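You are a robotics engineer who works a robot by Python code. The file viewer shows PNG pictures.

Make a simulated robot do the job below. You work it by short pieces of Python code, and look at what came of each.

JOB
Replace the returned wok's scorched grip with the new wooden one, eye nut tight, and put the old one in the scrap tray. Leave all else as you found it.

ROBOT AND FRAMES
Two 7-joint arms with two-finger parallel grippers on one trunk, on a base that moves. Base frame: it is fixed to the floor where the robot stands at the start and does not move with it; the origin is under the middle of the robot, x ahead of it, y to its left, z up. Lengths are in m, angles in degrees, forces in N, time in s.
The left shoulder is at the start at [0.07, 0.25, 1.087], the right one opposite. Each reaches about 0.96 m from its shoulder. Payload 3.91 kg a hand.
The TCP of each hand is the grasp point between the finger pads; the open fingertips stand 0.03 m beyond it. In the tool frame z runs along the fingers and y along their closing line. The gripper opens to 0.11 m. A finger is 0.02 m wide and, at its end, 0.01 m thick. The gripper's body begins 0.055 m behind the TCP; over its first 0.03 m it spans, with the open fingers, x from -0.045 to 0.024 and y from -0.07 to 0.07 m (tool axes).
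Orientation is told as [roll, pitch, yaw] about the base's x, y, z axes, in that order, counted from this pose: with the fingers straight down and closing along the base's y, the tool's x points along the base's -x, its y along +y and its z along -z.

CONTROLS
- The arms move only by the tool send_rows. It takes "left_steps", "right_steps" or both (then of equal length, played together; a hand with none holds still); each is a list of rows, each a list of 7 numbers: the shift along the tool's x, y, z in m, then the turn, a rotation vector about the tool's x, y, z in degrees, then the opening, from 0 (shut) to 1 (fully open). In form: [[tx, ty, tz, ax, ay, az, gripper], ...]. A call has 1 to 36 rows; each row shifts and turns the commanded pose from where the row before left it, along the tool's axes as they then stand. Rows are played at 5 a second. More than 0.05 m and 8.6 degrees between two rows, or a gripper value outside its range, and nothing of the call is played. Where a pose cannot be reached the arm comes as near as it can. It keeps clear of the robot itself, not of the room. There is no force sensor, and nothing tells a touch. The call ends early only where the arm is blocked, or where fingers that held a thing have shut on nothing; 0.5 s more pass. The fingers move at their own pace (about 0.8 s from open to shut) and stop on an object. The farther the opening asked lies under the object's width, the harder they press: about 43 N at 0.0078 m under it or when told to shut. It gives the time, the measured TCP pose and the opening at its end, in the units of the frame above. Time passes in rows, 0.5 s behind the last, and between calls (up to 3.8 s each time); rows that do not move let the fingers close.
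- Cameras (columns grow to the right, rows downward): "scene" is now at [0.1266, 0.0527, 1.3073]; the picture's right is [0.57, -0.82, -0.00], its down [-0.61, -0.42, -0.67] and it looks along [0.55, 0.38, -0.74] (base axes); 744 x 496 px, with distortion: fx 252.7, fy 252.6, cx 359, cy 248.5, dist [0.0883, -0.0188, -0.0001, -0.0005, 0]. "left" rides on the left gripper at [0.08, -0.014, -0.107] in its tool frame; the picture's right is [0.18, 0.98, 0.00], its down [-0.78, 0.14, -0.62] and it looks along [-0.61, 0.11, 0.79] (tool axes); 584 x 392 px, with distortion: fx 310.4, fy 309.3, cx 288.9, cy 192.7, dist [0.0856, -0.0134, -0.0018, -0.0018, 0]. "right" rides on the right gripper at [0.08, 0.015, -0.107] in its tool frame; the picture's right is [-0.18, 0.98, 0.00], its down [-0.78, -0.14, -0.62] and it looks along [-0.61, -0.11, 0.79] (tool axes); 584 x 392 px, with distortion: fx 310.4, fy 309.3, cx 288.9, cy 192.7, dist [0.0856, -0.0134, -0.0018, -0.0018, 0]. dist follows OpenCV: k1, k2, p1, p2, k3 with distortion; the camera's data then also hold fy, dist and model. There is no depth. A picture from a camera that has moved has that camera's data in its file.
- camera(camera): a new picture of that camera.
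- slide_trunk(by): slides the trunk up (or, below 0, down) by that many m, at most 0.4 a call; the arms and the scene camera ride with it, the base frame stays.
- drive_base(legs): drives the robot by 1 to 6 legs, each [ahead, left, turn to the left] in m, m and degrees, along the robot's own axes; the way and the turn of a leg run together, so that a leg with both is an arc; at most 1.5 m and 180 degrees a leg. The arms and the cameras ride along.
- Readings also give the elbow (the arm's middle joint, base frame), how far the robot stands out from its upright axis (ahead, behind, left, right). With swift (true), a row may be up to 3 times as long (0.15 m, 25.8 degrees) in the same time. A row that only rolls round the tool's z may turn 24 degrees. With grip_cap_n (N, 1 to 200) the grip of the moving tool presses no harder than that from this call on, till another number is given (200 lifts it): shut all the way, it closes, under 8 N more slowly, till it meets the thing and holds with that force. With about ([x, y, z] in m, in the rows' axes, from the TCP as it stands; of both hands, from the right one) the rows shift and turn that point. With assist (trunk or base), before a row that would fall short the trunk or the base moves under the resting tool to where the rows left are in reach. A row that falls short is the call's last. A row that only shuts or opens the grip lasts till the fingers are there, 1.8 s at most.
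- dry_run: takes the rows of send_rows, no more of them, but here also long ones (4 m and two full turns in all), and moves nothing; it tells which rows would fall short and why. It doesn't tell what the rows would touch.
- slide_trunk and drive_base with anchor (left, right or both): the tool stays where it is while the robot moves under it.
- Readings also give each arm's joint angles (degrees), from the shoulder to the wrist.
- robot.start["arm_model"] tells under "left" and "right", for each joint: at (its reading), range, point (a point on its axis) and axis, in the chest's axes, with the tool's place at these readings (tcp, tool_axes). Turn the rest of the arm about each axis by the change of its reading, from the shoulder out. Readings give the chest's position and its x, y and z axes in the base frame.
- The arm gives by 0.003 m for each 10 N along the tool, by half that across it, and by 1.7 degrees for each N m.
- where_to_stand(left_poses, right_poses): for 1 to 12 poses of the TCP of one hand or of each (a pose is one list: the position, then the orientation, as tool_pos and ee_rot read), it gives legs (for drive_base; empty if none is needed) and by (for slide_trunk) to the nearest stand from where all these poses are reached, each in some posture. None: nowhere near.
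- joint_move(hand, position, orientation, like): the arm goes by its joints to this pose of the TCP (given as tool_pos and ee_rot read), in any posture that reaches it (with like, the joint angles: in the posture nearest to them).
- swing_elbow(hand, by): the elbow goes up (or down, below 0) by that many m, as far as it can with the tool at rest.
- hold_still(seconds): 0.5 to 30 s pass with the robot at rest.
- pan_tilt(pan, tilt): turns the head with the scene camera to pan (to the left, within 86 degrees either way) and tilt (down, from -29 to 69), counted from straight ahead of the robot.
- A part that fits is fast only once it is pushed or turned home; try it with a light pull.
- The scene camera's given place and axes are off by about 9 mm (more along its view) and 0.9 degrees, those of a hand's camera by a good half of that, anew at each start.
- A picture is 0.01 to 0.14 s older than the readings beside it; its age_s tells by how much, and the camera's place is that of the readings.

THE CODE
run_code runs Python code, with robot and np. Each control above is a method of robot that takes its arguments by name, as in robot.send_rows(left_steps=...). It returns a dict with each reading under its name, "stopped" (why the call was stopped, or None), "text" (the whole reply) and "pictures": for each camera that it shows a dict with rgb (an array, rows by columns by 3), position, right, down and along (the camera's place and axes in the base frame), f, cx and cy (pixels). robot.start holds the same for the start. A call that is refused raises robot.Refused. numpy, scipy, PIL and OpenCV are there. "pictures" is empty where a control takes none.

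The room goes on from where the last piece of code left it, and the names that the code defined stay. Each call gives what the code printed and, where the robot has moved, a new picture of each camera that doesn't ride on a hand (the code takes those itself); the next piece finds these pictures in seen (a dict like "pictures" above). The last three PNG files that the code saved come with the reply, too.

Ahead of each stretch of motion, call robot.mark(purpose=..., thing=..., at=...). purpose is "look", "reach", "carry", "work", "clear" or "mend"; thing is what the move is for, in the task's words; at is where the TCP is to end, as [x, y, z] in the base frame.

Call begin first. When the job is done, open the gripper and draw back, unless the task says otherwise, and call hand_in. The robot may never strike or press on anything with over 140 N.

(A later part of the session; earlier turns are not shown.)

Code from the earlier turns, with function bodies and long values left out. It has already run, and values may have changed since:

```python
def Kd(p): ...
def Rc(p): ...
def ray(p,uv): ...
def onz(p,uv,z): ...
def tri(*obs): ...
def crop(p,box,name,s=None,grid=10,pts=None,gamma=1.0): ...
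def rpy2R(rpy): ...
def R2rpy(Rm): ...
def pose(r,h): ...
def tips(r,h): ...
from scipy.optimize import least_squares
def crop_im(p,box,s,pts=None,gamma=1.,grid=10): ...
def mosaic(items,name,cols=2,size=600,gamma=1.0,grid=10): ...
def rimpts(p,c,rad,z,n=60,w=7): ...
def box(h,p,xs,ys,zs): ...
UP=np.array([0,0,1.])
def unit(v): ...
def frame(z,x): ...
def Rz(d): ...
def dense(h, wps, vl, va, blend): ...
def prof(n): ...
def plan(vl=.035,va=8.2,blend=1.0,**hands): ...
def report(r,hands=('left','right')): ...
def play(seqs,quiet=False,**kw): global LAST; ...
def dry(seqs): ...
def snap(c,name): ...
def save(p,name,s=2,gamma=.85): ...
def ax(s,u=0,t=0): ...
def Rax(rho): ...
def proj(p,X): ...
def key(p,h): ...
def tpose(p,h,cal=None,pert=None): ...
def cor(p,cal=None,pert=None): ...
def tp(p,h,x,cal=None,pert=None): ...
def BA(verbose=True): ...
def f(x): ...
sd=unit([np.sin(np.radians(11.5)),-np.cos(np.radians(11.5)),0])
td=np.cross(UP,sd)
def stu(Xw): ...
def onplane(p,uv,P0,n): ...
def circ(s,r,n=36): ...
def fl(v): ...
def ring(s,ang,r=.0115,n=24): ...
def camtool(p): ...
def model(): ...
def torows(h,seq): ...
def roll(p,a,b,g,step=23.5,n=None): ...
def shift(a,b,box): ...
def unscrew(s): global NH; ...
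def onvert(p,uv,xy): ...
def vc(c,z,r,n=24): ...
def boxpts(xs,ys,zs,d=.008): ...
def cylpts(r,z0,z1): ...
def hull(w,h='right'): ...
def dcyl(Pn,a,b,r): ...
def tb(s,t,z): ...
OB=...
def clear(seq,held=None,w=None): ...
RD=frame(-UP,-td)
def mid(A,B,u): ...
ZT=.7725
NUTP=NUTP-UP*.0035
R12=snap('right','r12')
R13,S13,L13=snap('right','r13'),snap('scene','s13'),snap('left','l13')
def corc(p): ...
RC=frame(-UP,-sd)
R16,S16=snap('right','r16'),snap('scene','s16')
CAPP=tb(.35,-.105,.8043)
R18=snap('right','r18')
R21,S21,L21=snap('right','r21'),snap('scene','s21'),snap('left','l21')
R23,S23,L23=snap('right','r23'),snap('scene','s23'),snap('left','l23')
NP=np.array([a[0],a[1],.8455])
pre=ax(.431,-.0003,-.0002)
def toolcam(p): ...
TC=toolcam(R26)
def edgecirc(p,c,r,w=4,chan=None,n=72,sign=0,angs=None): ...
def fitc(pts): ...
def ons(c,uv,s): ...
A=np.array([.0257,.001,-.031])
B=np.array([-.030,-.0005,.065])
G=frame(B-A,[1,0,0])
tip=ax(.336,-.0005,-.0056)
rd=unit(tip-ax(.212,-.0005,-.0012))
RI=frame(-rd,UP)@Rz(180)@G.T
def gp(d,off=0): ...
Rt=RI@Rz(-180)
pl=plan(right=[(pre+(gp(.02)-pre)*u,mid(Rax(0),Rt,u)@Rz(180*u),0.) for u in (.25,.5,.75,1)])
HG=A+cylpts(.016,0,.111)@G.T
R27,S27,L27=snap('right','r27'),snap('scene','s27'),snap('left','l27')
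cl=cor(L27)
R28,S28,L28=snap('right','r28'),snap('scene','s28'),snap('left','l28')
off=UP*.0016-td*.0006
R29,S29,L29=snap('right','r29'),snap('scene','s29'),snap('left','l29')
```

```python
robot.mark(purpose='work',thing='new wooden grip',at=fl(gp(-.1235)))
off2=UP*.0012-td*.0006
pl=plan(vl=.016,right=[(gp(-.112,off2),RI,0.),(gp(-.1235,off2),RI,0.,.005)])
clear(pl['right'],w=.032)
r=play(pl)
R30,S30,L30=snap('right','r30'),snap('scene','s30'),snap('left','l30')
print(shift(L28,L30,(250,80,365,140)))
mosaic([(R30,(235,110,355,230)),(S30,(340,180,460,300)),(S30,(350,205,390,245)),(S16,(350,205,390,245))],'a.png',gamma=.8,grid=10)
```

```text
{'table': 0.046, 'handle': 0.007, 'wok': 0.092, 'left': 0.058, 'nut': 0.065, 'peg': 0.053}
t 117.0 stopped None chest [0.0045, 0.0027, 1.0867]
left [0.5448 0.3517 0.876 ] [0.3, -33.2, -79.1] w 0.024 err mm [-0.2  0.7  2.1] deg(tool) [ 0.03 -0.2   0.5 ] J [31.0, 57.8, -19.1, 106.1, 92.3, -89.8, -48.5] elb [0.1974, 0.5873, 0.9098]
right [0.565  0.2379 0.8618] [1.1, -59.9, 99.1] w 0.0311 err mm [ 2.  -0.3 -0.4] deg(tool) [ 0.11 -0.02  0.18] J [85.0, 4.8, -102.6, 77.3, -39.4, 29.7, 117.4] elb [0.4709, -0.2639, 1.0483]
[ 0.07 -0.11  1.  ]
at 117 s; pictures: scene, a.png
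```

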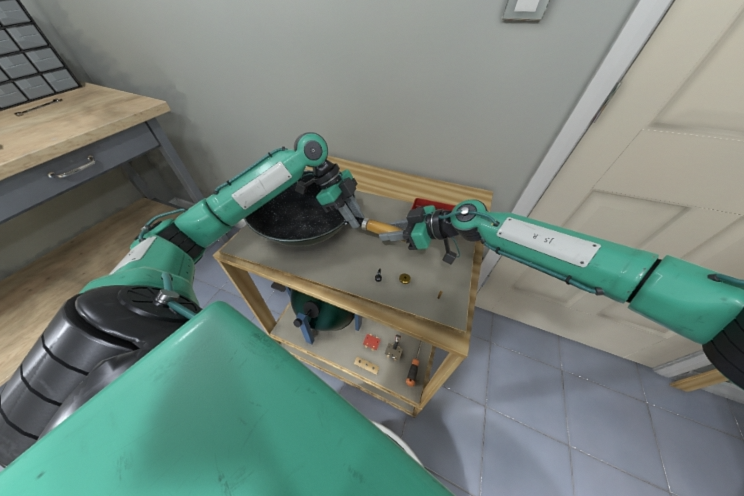

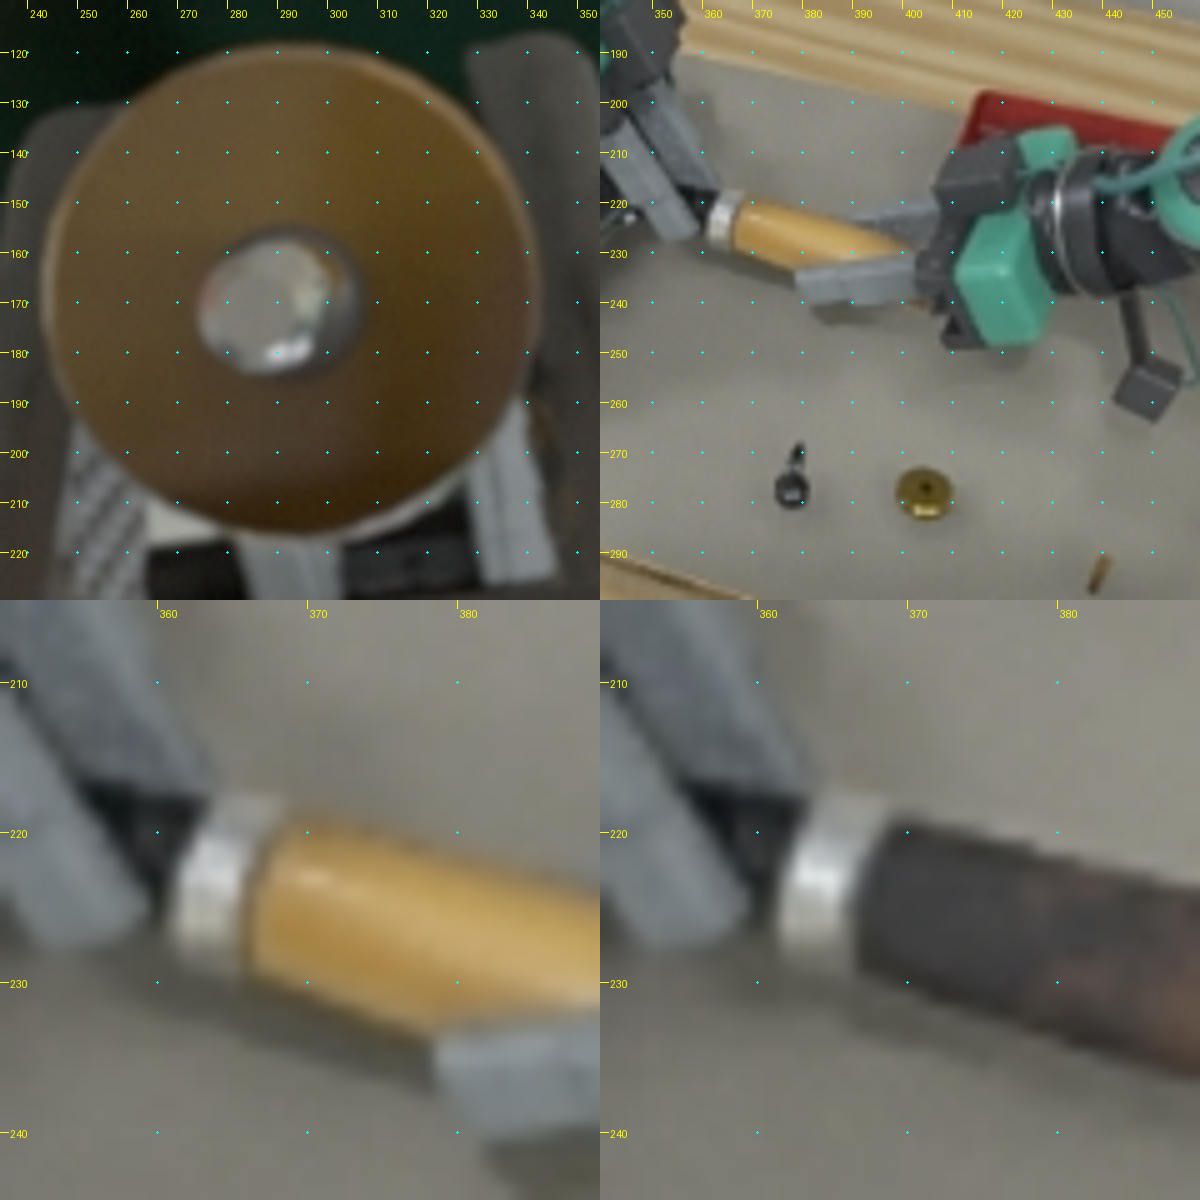

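```python
robot.mark(purpose='clear',thing='new wooden grip',at=fl(gp(-.122,off2)-RI[:,2]*.07))
ph=gp(-.122,off2)
r=play({'right':[(ph,RI,.32),(ph,RI,.44)]},quiet=True)
PG=tb(.44,-.095,ZT+.037)
p1=ph-RI[:,2]*.04+rd*.055; p2=PG+UP*.075
OB['handle']=lambda Q:dcyl(Q,ax(.16),tip,.0163)
wp=[(p1,RI,.44,.025)]+[(p1+(p2-p1)*u+UP*.035*np.sin(np.pi*u),mid(RI,RC@Rz(180),u)@Rz(-180*u),.44-.2*u) for u in (.25,.5,.75,1)]+[(PG+UP*.03,RC,.24,.018)]
pl=plan(right=wp); clear(pl['right']); dry(pl)
robot.mark(purpose='mend',thing='work board (by its peg)',at=fl(PG))
r=play(pl)
R31,S31=snap('right','r31'),snap('scene','s31')
mosaic([(R31,(245,70,345,170),proj(corc(R31),np.vstack([vc(PG,ZT,.0033,8),vc(PG,ZT+.027,.0033,8)]))),(S31,(340,180,480,320))],'a.png',gamma=.8,grid=10)
```

```text
{'table': 0.037, 'handle': 0.008, 'wok': 0.104, 'left': 0.069, 'nut': 0.06, 'peg': 0.01}
32 every row is in reach
t 124.2 stopped None chest [0.0043, 0.0026, 1.0868]
left [0.545  0.3516 0.8756] [0.1, -33.1, -78.9] w 0.024 err mm [0.  0.6 1.7] deg(tool) [ 0.12 -0.1   0.34] J [31.0, 57.8, -19.2, 106.0, 92.2, -89.8, -48.4] elb [0.1974, 0.5873, 0.9098]
right [0.5073 0.0669 0.8403] [-0.1, -0.3, -78.7] w 0.0273 err mm [ 2.5 -0.1  0.8] deg(tool) [ 0.1 -0.3  0.2] J [98.9, 7.9, -108.1, 97.5, -83.3, 72.5, -14.1] elb [0.4662, -0.289, 1.1417]
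at 124 s; pictures: scene, a.png
```

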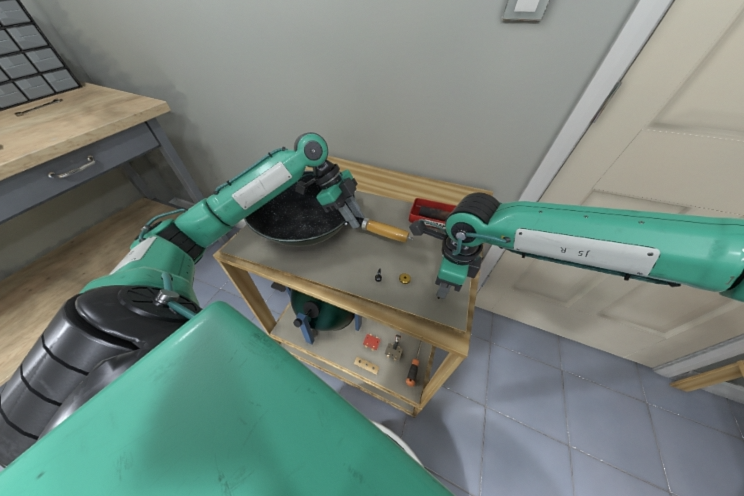

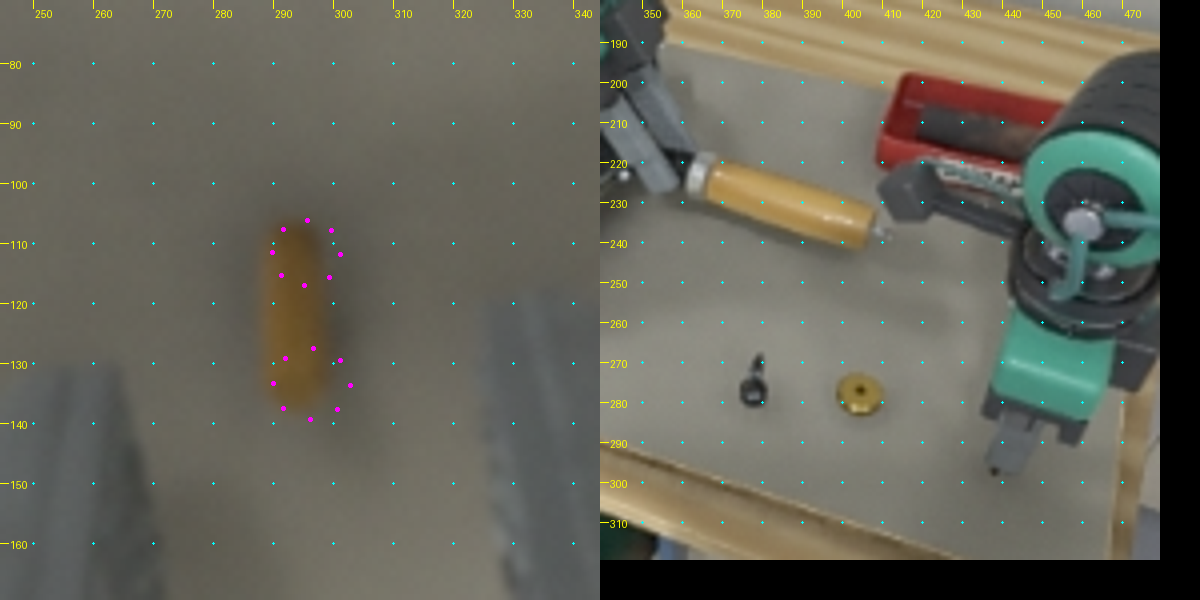

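```python
PG=PG-td*.0013-UP*.002
r=play(plan(vl=.012,right=[(PG,RC,.1)]),quiet=True)
r=play({'right':[(PG,RC,0.)]},quiet=True)
PE=np.array([NP[0],NP[1],PG[2]])-td*.001; print(stu(PG),stu(PE),r['right_width'])
RE=Rz(-2.9)@RC
robot.mark(purpose='mend',thing='work board (by its peg)',at=fl(PE))
r=play({'right':[(PG+(PE-PG)*u,mid(RC,RE,u),0.) for u in (1-np.cos(np.linspace(0,np.pi,11)[1:]))/2]})
R32,S32,L32=snap('right','r32'),snap('scene','s32'),snap('left','l32')
for n,b in [('cap',(392,278,410,294)),('nut',(368,273,380,291)),('edge',(290,270,380,325)),('FL',(205,240,240,268)),('wok',(245,225,320,252)),('shelf',(350,330,410,380))]: print(n,shift(S23,S32,b))
mosaic([(S23,(200,150,500,380)),(S32,(200,150,500,380)),(L23,(235,205,295,265)),(L32,(235,205,295,265))],'a.png',gamma=.8,grid=20)
```

```text
[ 0.44   -0.0963 -0.0473] [ 0.4391 -0.1309 -0.0473] 0.0057
t 128.7 stopped None chest [0.0053, 0.0031, 1.0856]
left [0.5448 0.3511 0.8754] [-0.1, -33.4, -78.0] w 0.024 err mm [-0.2  0.1  1.5] deg(tool) [-0.17 -0.4  -0.42] J [30.9, 57.9, -19.0, 106.5, 92.4, -89.7, -47.5] elb [0.201, 0.5832, 0.9076]
right [0.4763 0.0631 0.8068] [0.2, 0.3, -81.5] w 0.0057 err mm [ 6.9  2.5 -0.7] deg(tool) [-0.2  0.3  0.1] J [97.6, 8.0, -110.9, 102.6, -87.1, 68.6, -5.7] elb [0.4655, -0.2859, 1.13]
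cap [-0.76 -1.42  0.93]
nut [-0.45 -1.19  0.97]
edge [-0.04 -0.13  0.99]
FL [-0.42 -0.03  0.99]
wok [-1.12  0.74  0.99]
shelf [ 0.04 -0.13  0.99]
at 129 s; pictures: scene, a.png
```

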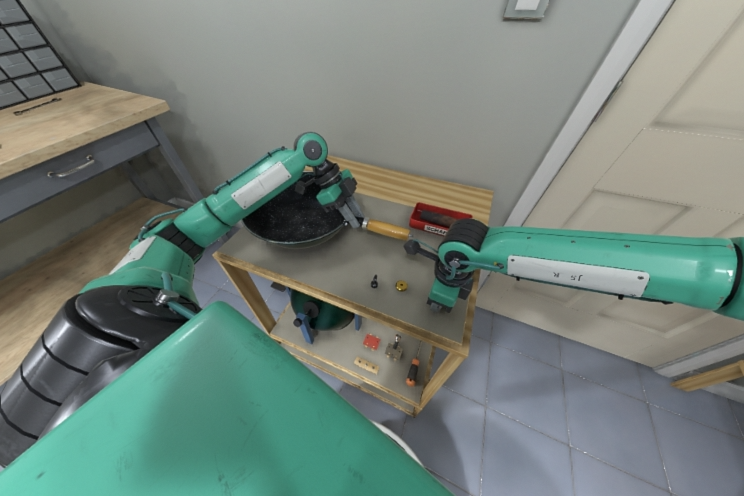

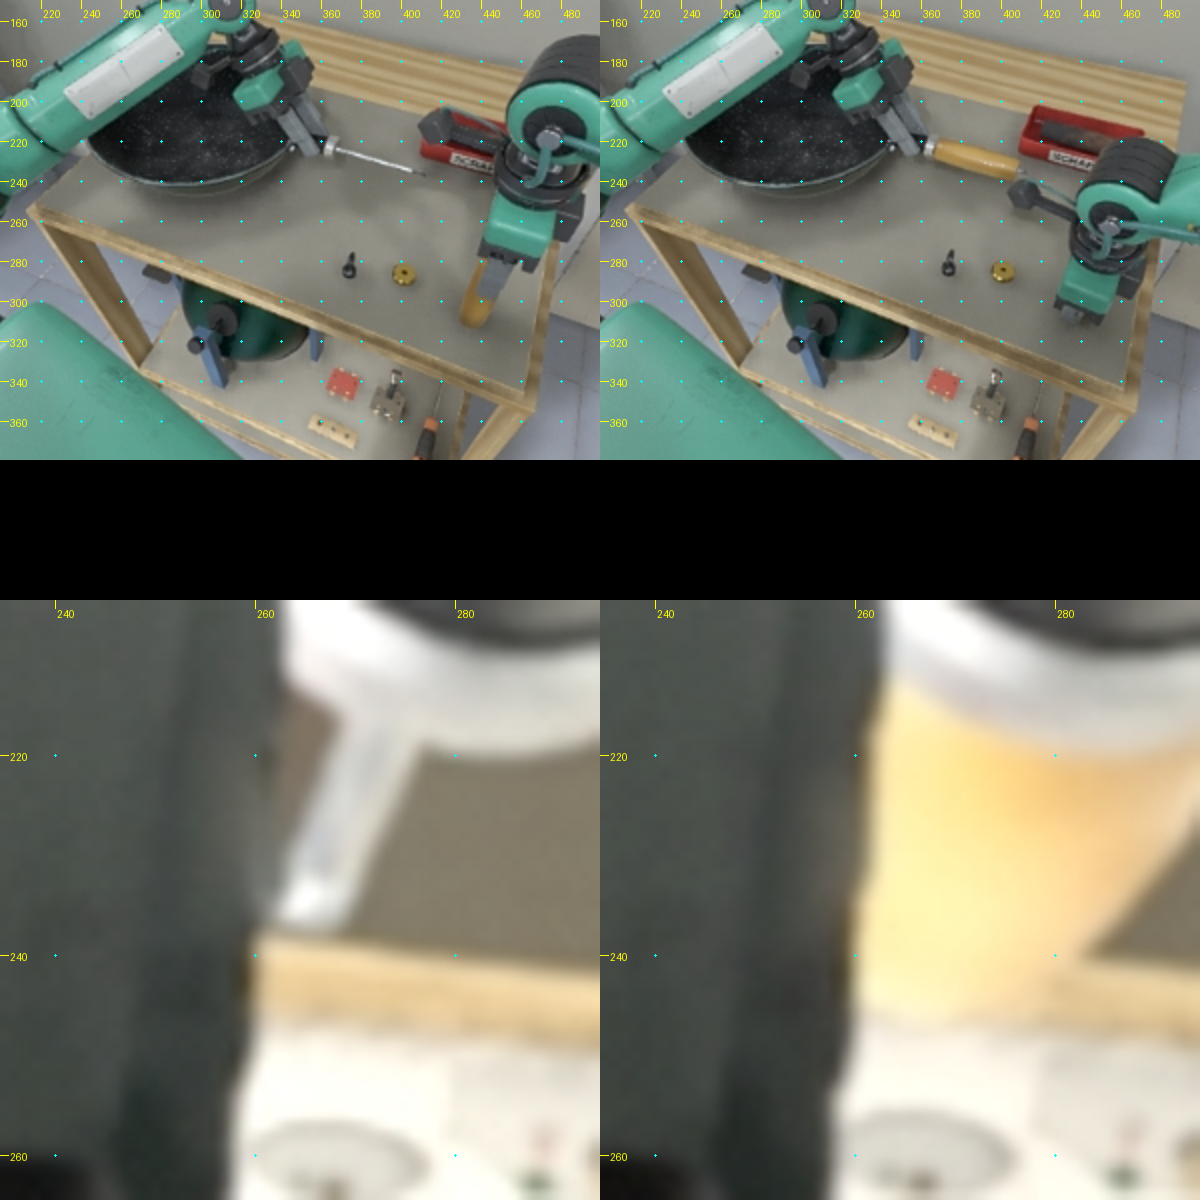

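```python
c32,c23=cor(S32),cor(S23)
dcap=onz(c23,(401.6-.76,285.6-1.3),ZT+.008)-onz(c23,(401.6,285.6),ZT+.008); dnut=onz(c23,(374-.49,283-1.06),ZT+.015)-onz(c23,(374,283),ZT+.015); print(dcap,dnut)
CP=CAPP+dcap
pe=PE+td*.004
robot.mark(purpose='clear',thing='work board (by its peg)',at=fl(pe+UP*.045))
r=play({'right':[(pe,RE,0.),(pe,RE,.15),(pe,RE,.3)]},quiet=True)
robot.mark(purpose='reach',thing='brass end cap of the grip',at=fl(CP))
OB['peg']=lambda Q:dcyl(Q,tb(.439,-.126,ZT),tb(.439,-.126,ZT+.028),.004)
OB['nut']=lambda Q:dcyl(Q,tb(.285,-.13,ZT)+dnut,tb(.285,-.13,ZT+.041)+dnut,.013)
pl=plan(right=[(pe+UP*.045,RE,.38,.018),(CP+UP*.045,RC,.38,.03),(CP+UP*.012,RC,.38,.015)]); clear(pl['right'])
r=play(pl)
R33,S33=snap('right','r33'),snap('scene','s33')
mosaic([(R33,(255,95,335,175),proj(corc(R33),np.vstack([vc(CP,ZT+.008,.0036,12),vc(CP,ZT+.008,.0143)]))),(R18,(255,105,335,185),proj(corc(R18),np.vstack([vc(CAPP,ZT+.008,.0036,12),vc(CAPP,ZT+.008,.0143)])))],'a.png',gamma=.8,grid=5)
```

```text
[0.0023 0.0034 0.    ] [0.002  0.0027 0.    ]
{'table': 0.012, 'handle': 0.026, 'wok': 0.102, 'left': 0.082, 'nut': 0.041, 'peg': 0.013}
t 132.1 stopped None chest [0.004, 0.0013, 1.0873]
left [0.5447 0.351  0.8755] [-0.2, -33.2, -78.1] w 0.024 err mm [-0.3  0.   1.6] deg(tool) [-0.02 -0.2  -0.33] J [31.0, 57.8, -19.2, 106.2, 92.2, -89.8, -47.6] elb [0.1992, 0.5841, 0.9093]
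right [0.4812 0.1582 0.8163] [-0.2, 0.2, -78.6] w 0.0406 err mm [1.8 1.6 0. ] deg(tool) [0.2 0.2 0.1] J [96.3, -4.9, -108.2, 88.5, -82.9, 71.3, -10.2] elb [0.4644, -0.1955, 1.1247]
at 132 s; pictures: scene, a.png
```

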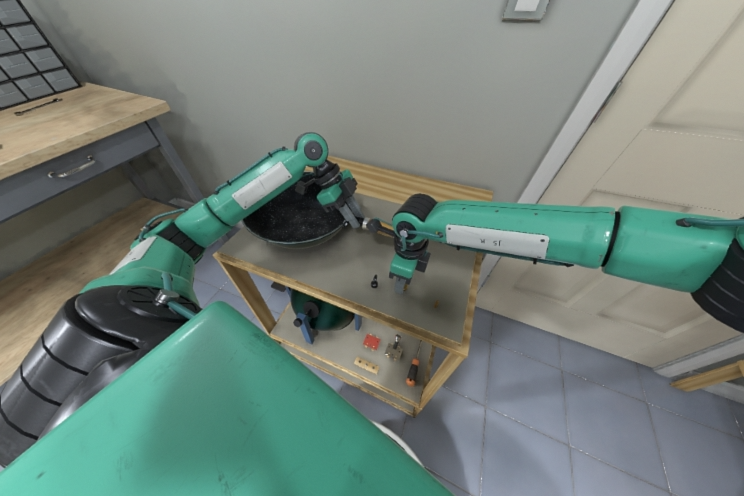

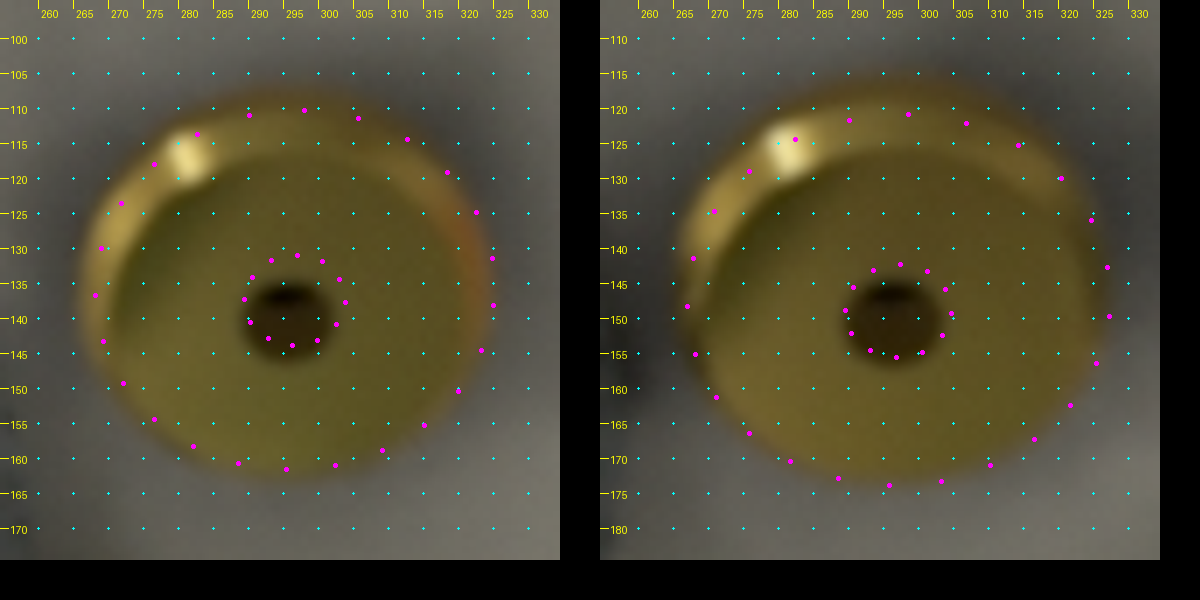

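```python
a=onz(corc(R33),(295.8,140.5),ZT+.008); print(a-CP); CP=np.array([a[0],a[1],CAPP[2]+.0002])
r=play({'right':[(CP+UP*.007,RC,.36),(CP+UP*.002,RC,.33),(CP,RC,.30),(CP,RC,0.)]})
R34=snap('right','r34')
OB['handle']=lambda Q:dcyl(Q,ax(.16),ax(.337,0,.002),.0163)
rd=unit(sd+td*.012); RA=frame(-rd,UP)
pre=ax(.405,-.0005,.002)
pl=plan(right=[(CP+UP*.035,RC,0.,.018),(ax(.395,.015,-.05),mid(RA,RC,.55),0.),(ax(.415,0,.002),RA,0.),(pre,RA,0.,.008)]); clear(pl['right'],w=.029)
robot.mark(purpose='carry',thing='brass end cap of the grip',at=fl(ax(.356,0,.002)))
r=play(pl)
R35,S35,L35=snap('right','r35'),snap('scene','s35'),snap('left','l35')
mosaic([(R35,(245,20,345,180)),(R35,(265,70,325,130)),(R35,(275,130,315,170)),(S35,(385,210,445,270))],'a.png',gamma=.8,grid=5)
```

```text
[-0.0004 -0.0017 -0.0238]
t 133.3 stopped None chest [0.0039, 0.0013, 1.0873]
left [0.5447 0.351  0.8755] [-0.2, -33.2, -78.1] w 0.024 err mm [-0.3  0.   1.6] deg(tool) [-0.02 -0.2  -0.33] J [31.0, 57.8, -19.2, 106.2, 92.2, -89.8, -47.7] elb [0.1992, 0.5841, 0.9093]
right [0.4799 0.1541 0.8045] [-0.3, 0.0, -78.5] w 0.0285 err mm [ 0.9 -0.8  0. ] deg(tool) [0.3 0.  0. ] J [95.3, -4.8, -109.1, 88.4, -83.7, 70.7, -10.2] elb [0.4658, -0.1979, 1.1157]
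{'table': 0.009, 'handle': 0.031, 'wok': 0.101, 'left': 0.082, 'nut': 0.042, 'peg': 0.072}
t 136.8 stopped None chest [0.0045, 0.002, 1.0858]
left [0.5447 0.3511 0.8755] [-0.1, -33.2, -78.1] w 0.024 err mm [-0.3  0.1  1.6] deg(tool) [-0.12 -0.2  -0.33] J [30.9, 57.8, -19.1, 106.1, 92.3, -89.7, -47.8] elb [0.2006, 0.5857, 0.9102]
right [0.5929 0.1201 0.8535] [-164.1, 89.9, 118.1] w 0.0285 err mm [ 0.1 -0.5 -0.8] deg(tool) [0.01 0.1  0.03] J [50.0, 14.8, -60.4, 75.5, -44.5, 53.6, -85.1] elb [0.3747, -0.3364, 0.8453]
at 137 s; pictures: scene, a.png
```

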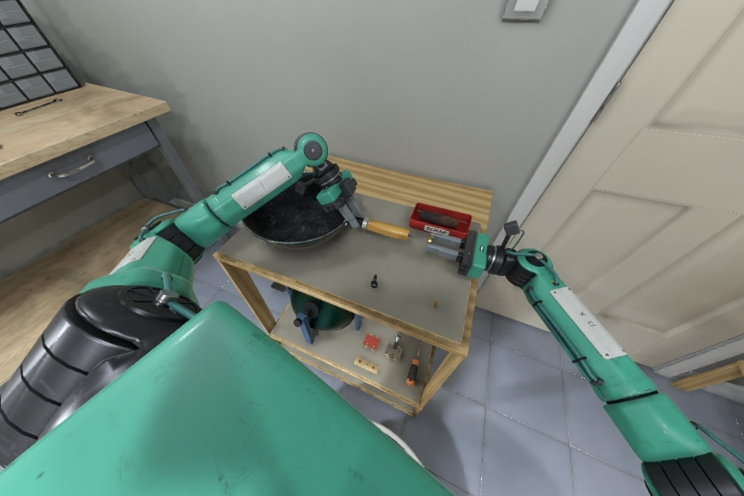

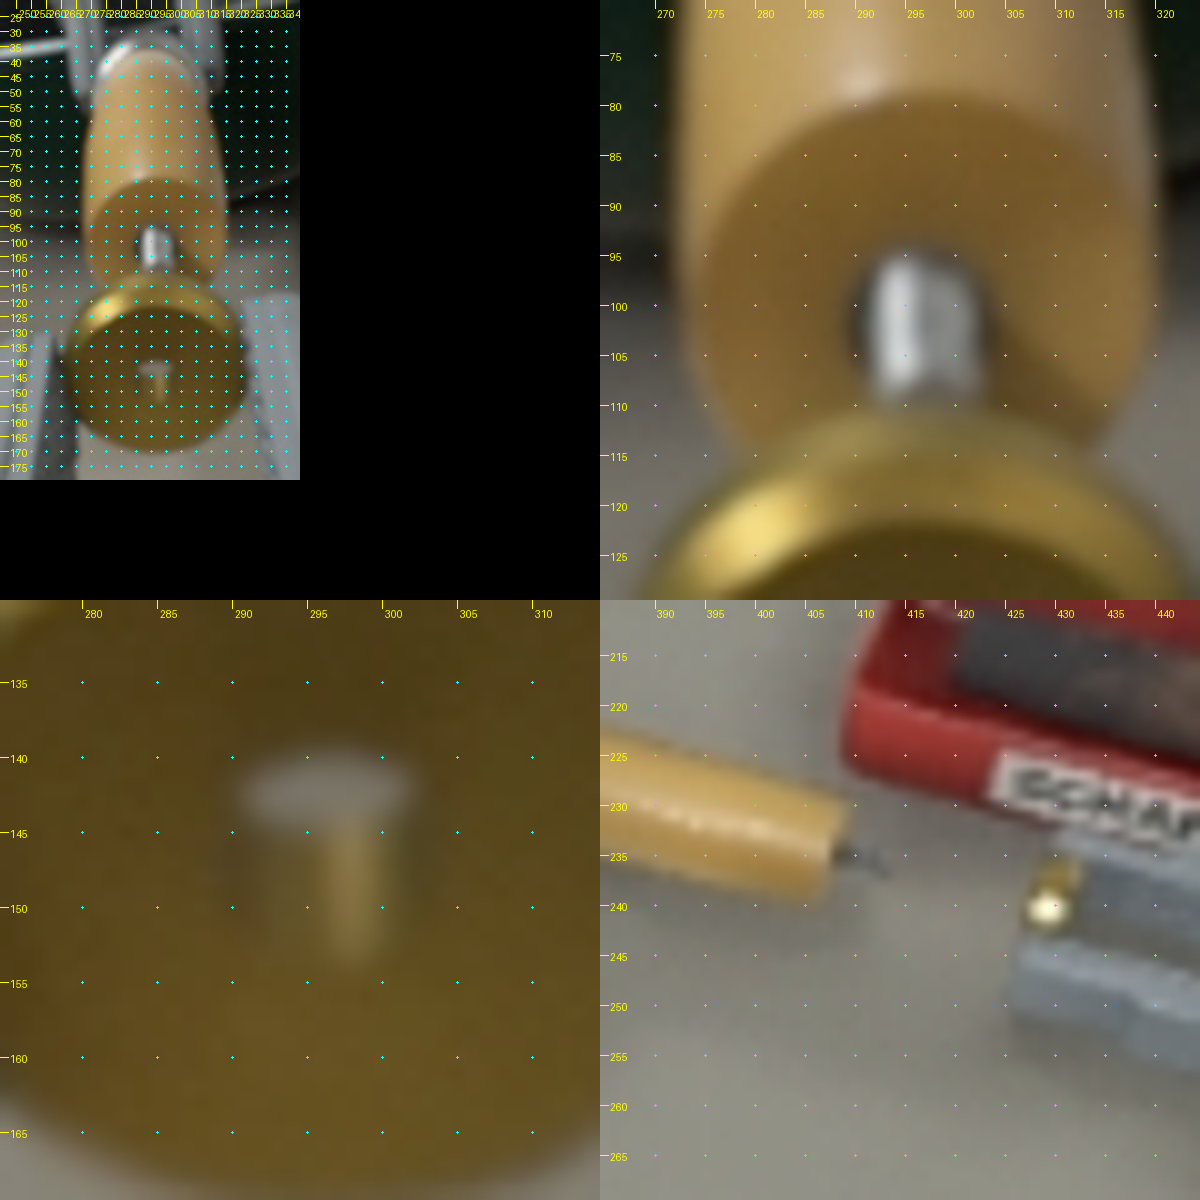

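```python
def tz(uv,z): return onz(TC,uv,z)
print('hole',tz((296.3,146.6),.024),tz((296.3,138.8),.032),' R16 hole',tz((296.5,148.3),.024))
def facefit(p,z,c,r,chan,sign,angs,rfix=.0137):
    e=edgecirc(p,c,r,w=3,chan=chan,sign=sign,angs=angs); q=np.array([tz(uv,z)[:2] for uv in e])*1000
    s=least_squares(lambda x:np.linalg.norm(q-x,axis=1)-rfix*1000,[0,0],loss='soft_l1',f_scale=.2); return s.x,fitc(q),e
f35=facefit(R35,.0815,(296.7,101.6),23.3,None,1,np.arange(200,335,5)); print('R35 face',f35[:2])
f16=facefit(R16,.0565,(296,118),24.8,None,1,np.arange(195,320,5)); print('R16 face',f16[:2])
print('rod',tz((297,100),.0815))
# along-axis gap from the scene camera
for p,uvs in ((S16,[(407.2,235.4),(418.4,238.4)]),(S35,[(407.4,234.8),(429.2,240.3)])):
    a=[stu(onz(cor(p),uv,.8545)) for uv in uvs]; print(a,a[1][0]-a[0][0])
mosaic([(R35,(265,70,325,130),f35[2]),(R16,(265,80,325,140),f16[2]),(S16,(398,222,438,262)),(S35,(398,222,438,262)),(L13,(245,225,285,265)),(L35,(245,225,285,265))],'a.png',gamma=.8,grid=5,size=480)
```

```text
hole [ 0.0015 -0.0002  0.024 ] [ 0.0013 -0.      0.032 ]  R16 hole [ 0.0006 -0.0002  0.024 ]
R35 face (array([0.0958, 1.2036]), array([-0.8151,  1.2731, 14.5053]))
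R16 face (array([0.5964, 0.0906]), array([ 1.035 ,  0.0367, 13.3198]))
rod [0.001  0.0013 0.0815]
[array([ 0.3232,  0.0006, -0.0003]), array([ 0.3523,  0.0014, -0.0003])] 0.02905617969118557
[array([ 0.3237,  0.0021, -0.0003]), array([ 0.3793,  0.0047, -0.0003])] 0.05562393762721335
at 137 s; pictures: a.png
```

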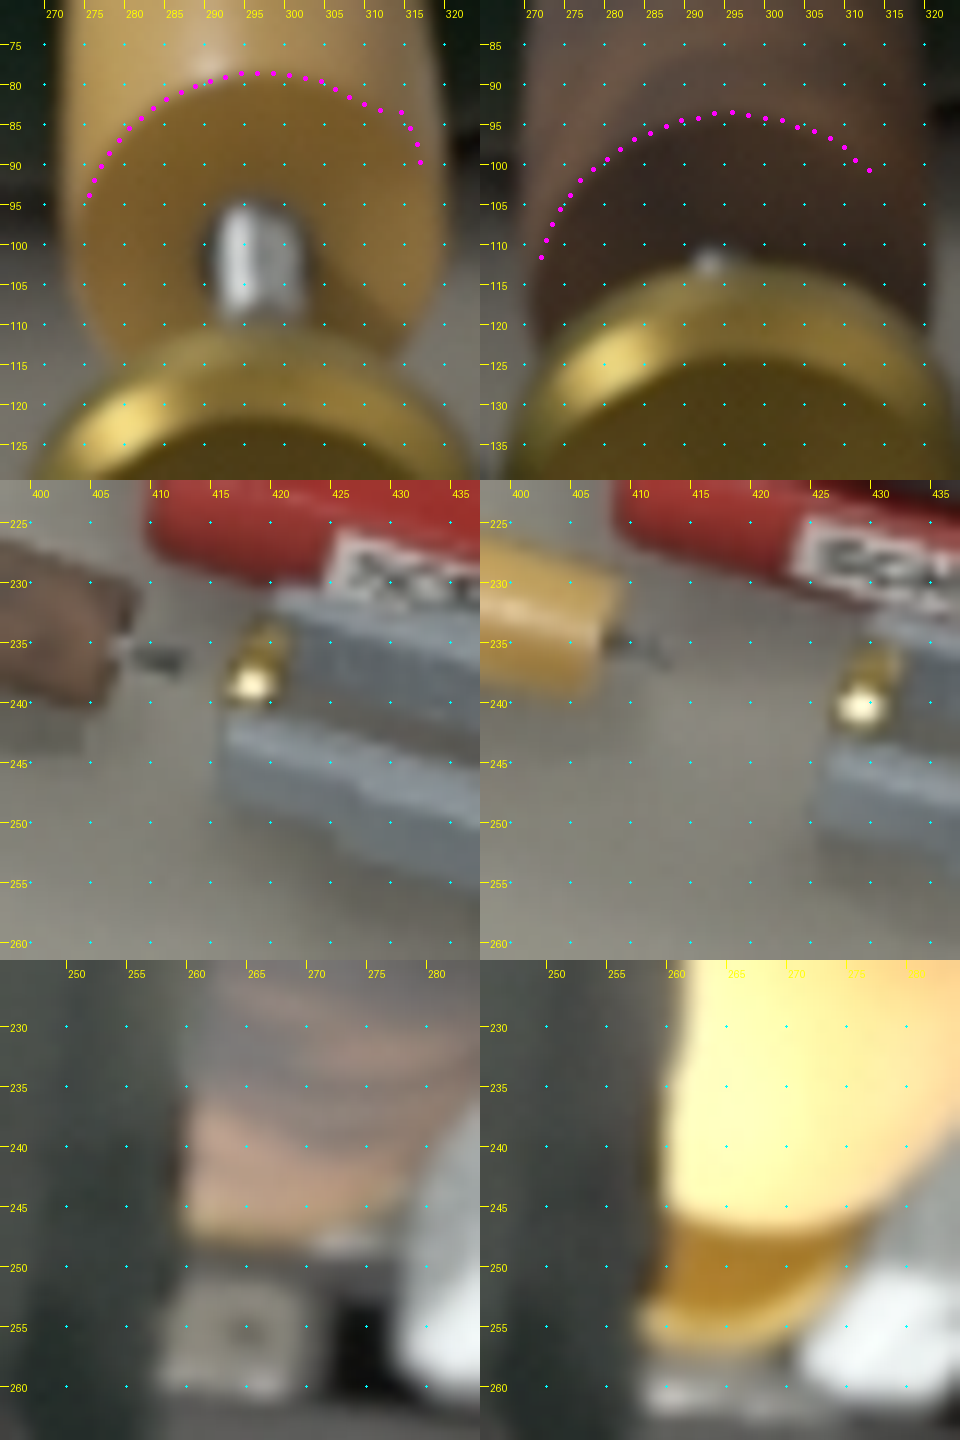

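```python
pc=pre+RA@np.array([-.0005,.0013,.0252])
r=play(plan(vl=.008,right=[(pc,RA,0.)]))
R36,S36,L36=snap('right','r36'),snap('scene','s36'),snap('left','l36')
f36=facefit(R36,.0565,(296,118.5),24.8,None,1,np.arange(195,320,5)); print('R36 face',f36[:2])
mosaic([(R36,(265,80,325,140),f36[2]),(R16,(265,80,325,140),f16[2]),(S36,(398,222,438,262)),(S16,(398,222,438,262)),(L36,(245,225,285,265)),(L13,(245,225,285,265))],'a.png',gamma=.8,grid=5,size=480)
```

```text
t 138.3 stopped None chest [0.0045, 0.0021, 1.0858]
left [0.5447 0.3511 0.8755] [-0.1, -33.2, -78.1] w 0.024 err mm [-0.3  0.1  1.6] deg(tool) [-0.12 -0.2  -0.33] J [30.9, 57.8, -19.1, 106.1, 92.3, -89.7, -47.8] elb [0.2004, 0.5869, 0.9088]
right [0.5896 0.1452 0.8535] [-84.0, 90.0, -161.8] w 0.0285 err mm [ 0.8 -0.3 -0.3] deg(tool) [0.01 0.   0.  ] J [50.3, 12.2, -61.2, 74.4, -45.5, 52.0, -84.7] elb [0.3786, -0.3198, 0.8405]
R36 face (array([ 0.0911, -0.7999]), array([-0.1085, -0.785 , 13.8728]))
at 138 s; pictures: scene, a.png
```

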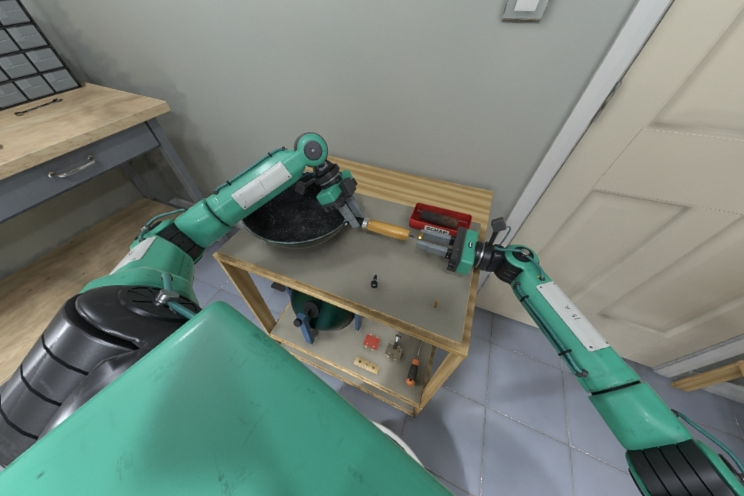

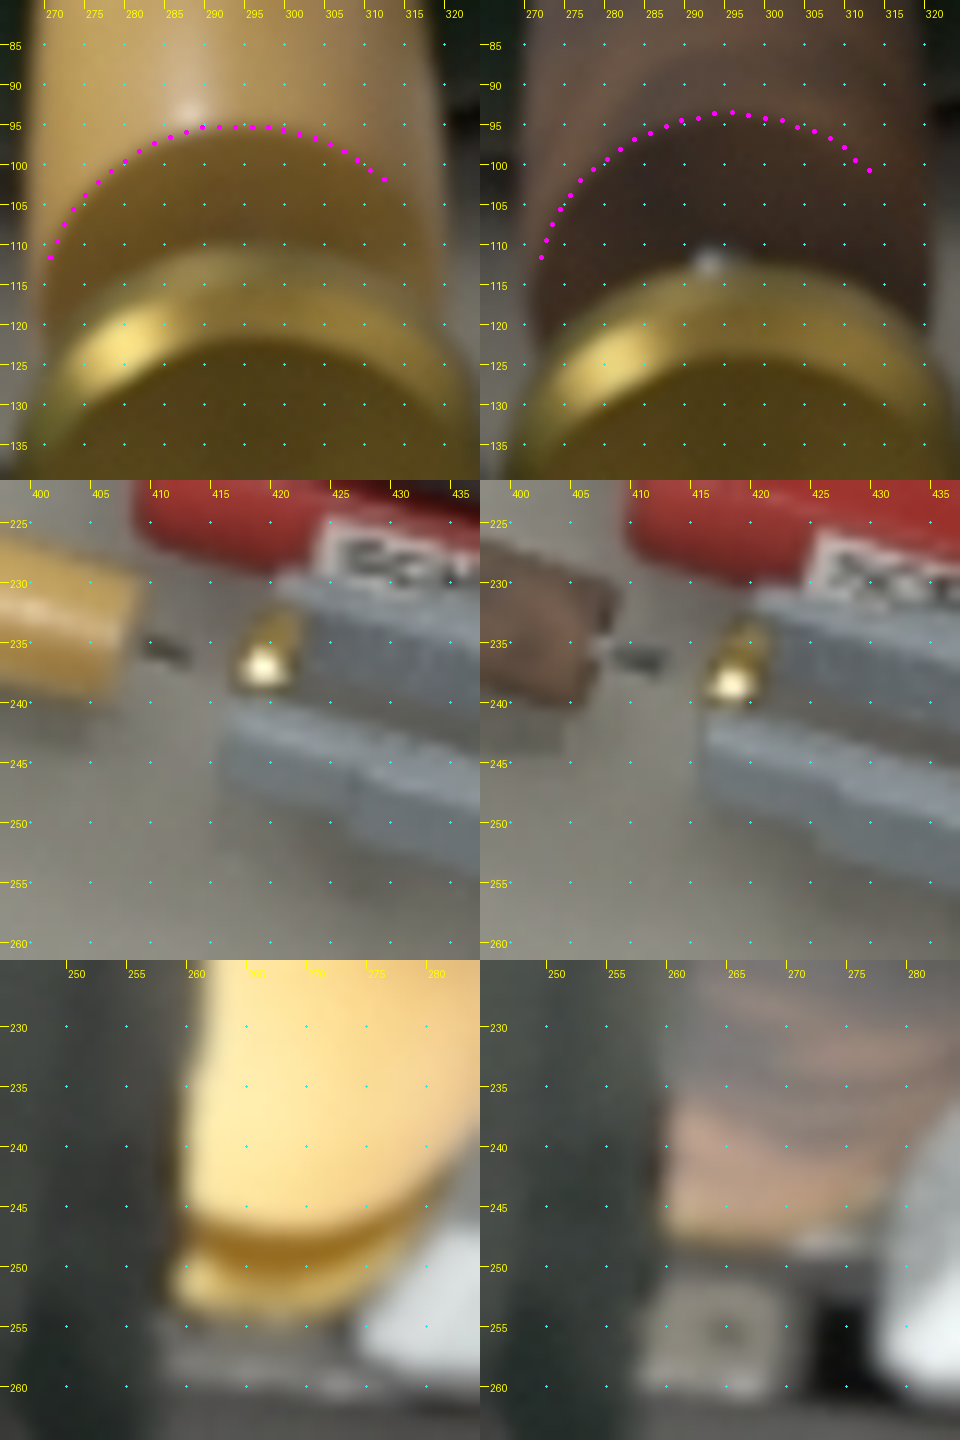

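```python
pc=pc+RA@np.array([-.0005,-.0007,0])
r=play({'right':[(pc-rd*d,RA,0.) for d in (.004,.008,.011,.014,.017)]})
R37,S37,L37=snap('right','r37'),snap('scene','s37'),snap('left','l37')
print(shift(R36,R37,(270,128,322,172)))
mosaic([(R37,(255,95,335,175)),(R36,(255,95,335,175)),(S37,(398,222,438,262)),(L37,(245,225,285,265))],'a.png',gamma=.8,grid=5)
```

```text
t 139.6 stopped None chest [0.0045, 0.0022, 1.0858]
left [0.5448 0.3512 0.8755] [-0.1, -33.2, -78.1] w 0.024 err mm [-0.2  0.2  1.6] deg(tool) [-0.12 -0.2  -0.33] J [30.9, 57.8, -19.1, 106.1, 92.3, -89.7, -47.8] elb [0.2004, 0.5869, 0.9088]
right [0.5871 0.1631 0.853 ] [-42.8, 89.9, -120.5] w 0.0285 err mm [ 2.6  1.1 -0.3] deg(tool) [ 0.11 -0.07  0.07] J [50.5, 10.4, -61.8, 73.6, -46.1, 51.0, -84.6] elb [0.3805, -0.3048, 0.8409]
[-0.14  0.35  0.86]
at 140 s; pictures: scene, a.png
```

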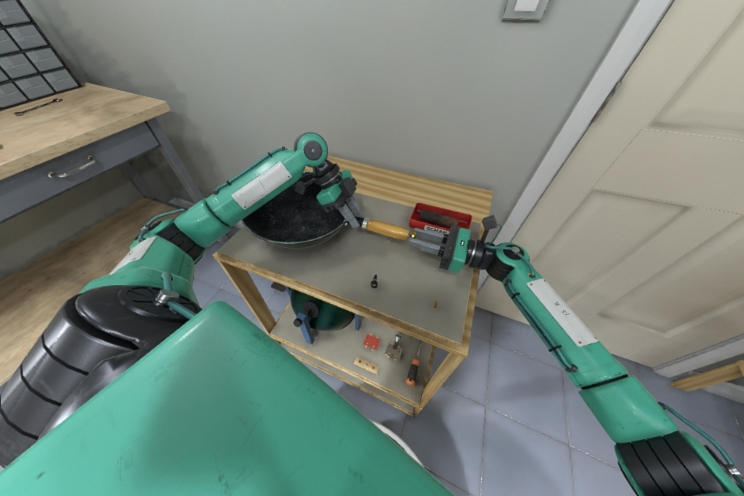

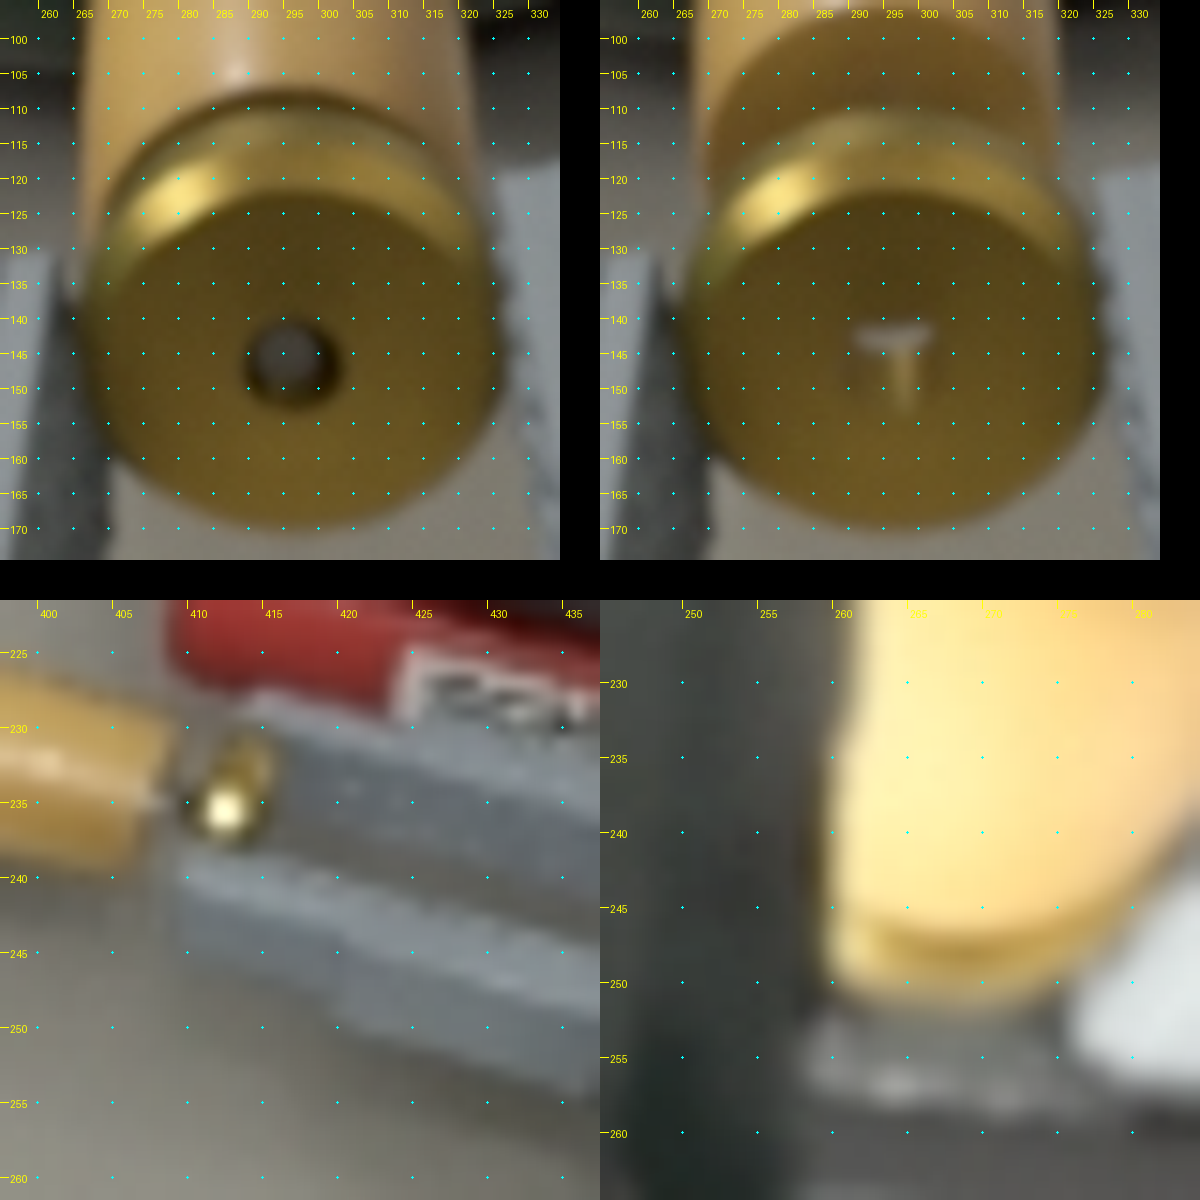

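```python
robot.mark(purpose='work',thing='brass end cap of the grip',at=fl(pc-rd*.027))
pc=pc+RA@np.array([0,-.0002,0])
r=play({'right':[(pc-rd*d,RA,0.) for d in (.021,.0245,.027)]})
R38,S38=snap('right','r38'),snap('scene','s38')
robot.mark(purpose='clear',thing='brass end cap of the grip',at=fl(pc))
r=play({'right':[(pc-rd*.0255,RA,.29),(pc-rd*.025,RA,.38)]+[(pc-rd*d,RA,.38) for d in (.02,.01,0)]},quiet=True)
R39,S39=snap('right','r39'),snap('scene','s39')
mosaic([(R38,(255,95,335,175)),(R39,(255,85,335,165)),(S39,(350,195,430,275)),(R13,(255,85,335,165))],'a.png',gamma=.8,grid=5)
```

```text
t 140.5 stopped None chest [0.0046, 0.0021, 1.0862]
left [0.5449 0.3512 0.8755] [-0.1, -33.2, -78.1] w 0.024 err mm [-0.1  0.2  1.6] deg(tool) [-0.12 -0.2  -0.33] J [30.9, 57.8, -19.1, 106.1, 92.2, -89.6, -47.8] elb [0.2002, 0.5855, 0.9071]
right [0.584  0.1708 0.8539] [-93.3, 90.1, -171.1] w 0.0285 err mm [ 1.8 -0.9  0.6] deg(tool) [ 0.01 -0.01 -0.1 ] J [50.9, 9.9, -62.9, 73.4, -45.4, 49.8, -85.0] elb [0.3864, -0.3037, 0.8426]
at 142 s; pictures: scene, a.png
```

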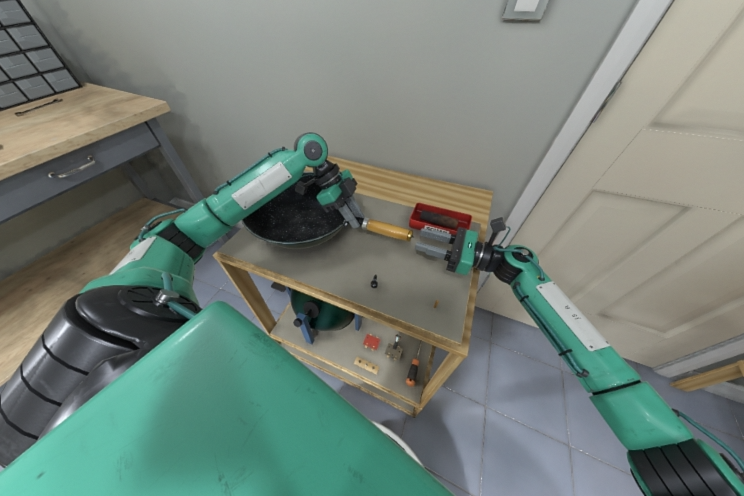

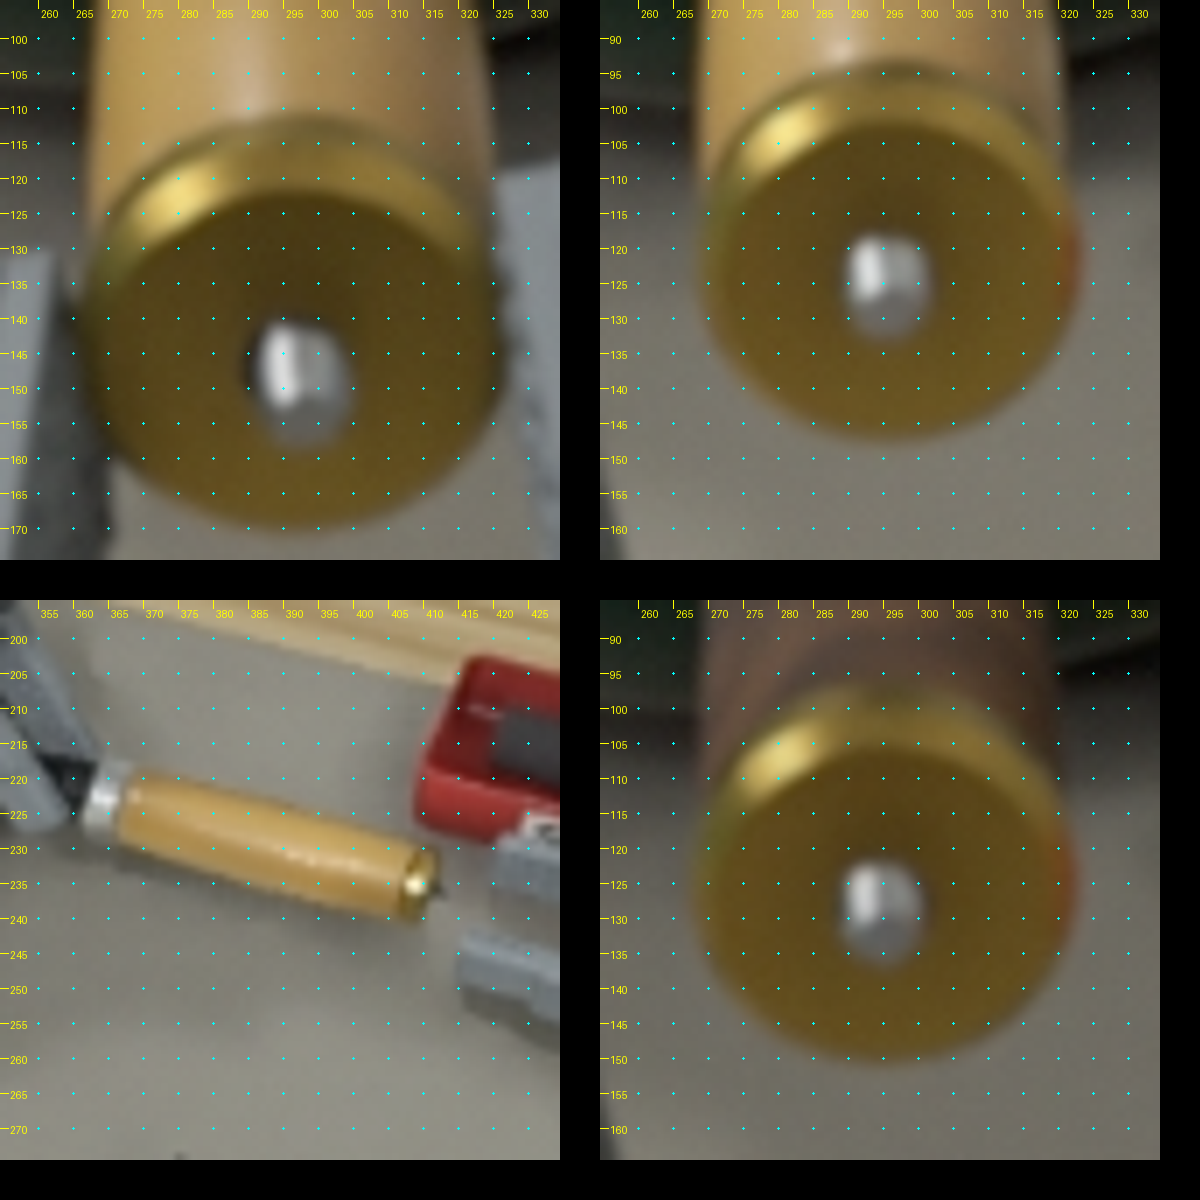

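```python
TIPC=pc+RA@np.array([.0014,0,0]); print(stu(TIPC))   # TCP place on the rod's line, cap face 0.0485 ahead
NQ=NUTP+dnut+np.array([-.0004,-.0012,0])
pl=plan(right=[(ax(.392,.005,-.003),RA,.36),(ax(.385,.05,-.05),mid(RD,RA,.55),.3),(NQ+UP*.06,RD,.26),(NQ,RD,.24,.015)]); clear(pl['right'])
robot.mark(purpose='reach',thing='eye nut',at=fl(NQ))
r=play(pl)
R40=snap('right','r40')
print(shift(R12,R40,(278,112,318,186)))
mosaic([(R40,(245,95,345,195)),(R12,(245,95,345,195))],'a.png',gamma=.7)
```

```text
[ 0.3798  0.0021 -0.0001]
{'table': 0.017, 'handle': 0.017, 'wok': 0.088, 'left': 0.08, 'nut': -0.001, 'peg': 0.072}
t 146.5 stopped None chest [0.0042, 0.002, 1.0865]
left [0.5449 0.3512 0.8755] [-0.1, -33.2, -78.1] w 0.024 err mm [-0.1  0.2  1.6] deg(tool) [-0.12 -0.2  -0.33] J [31.0, 57.7, -19.2, 106.2, 92.1, -89.7, -47.7] elb [0.1968, 0.5851, 0.9089]
right [0.4444 0.2142 0.8183] [-0.1, -0.1, 11.5] w 0.0268 err mm [ 2.   0.5 -0.7] deg(tool) [ 0.1 -0.1  0. ] J [87.6, -11.1, -99.0, 84.6, -91.8, 81.2, -95.5] elb [0.4576, -0.154, 1.0697]
[ 1.77 -1.68  0.99]
at 147 s; pictures: scene, a.png
```

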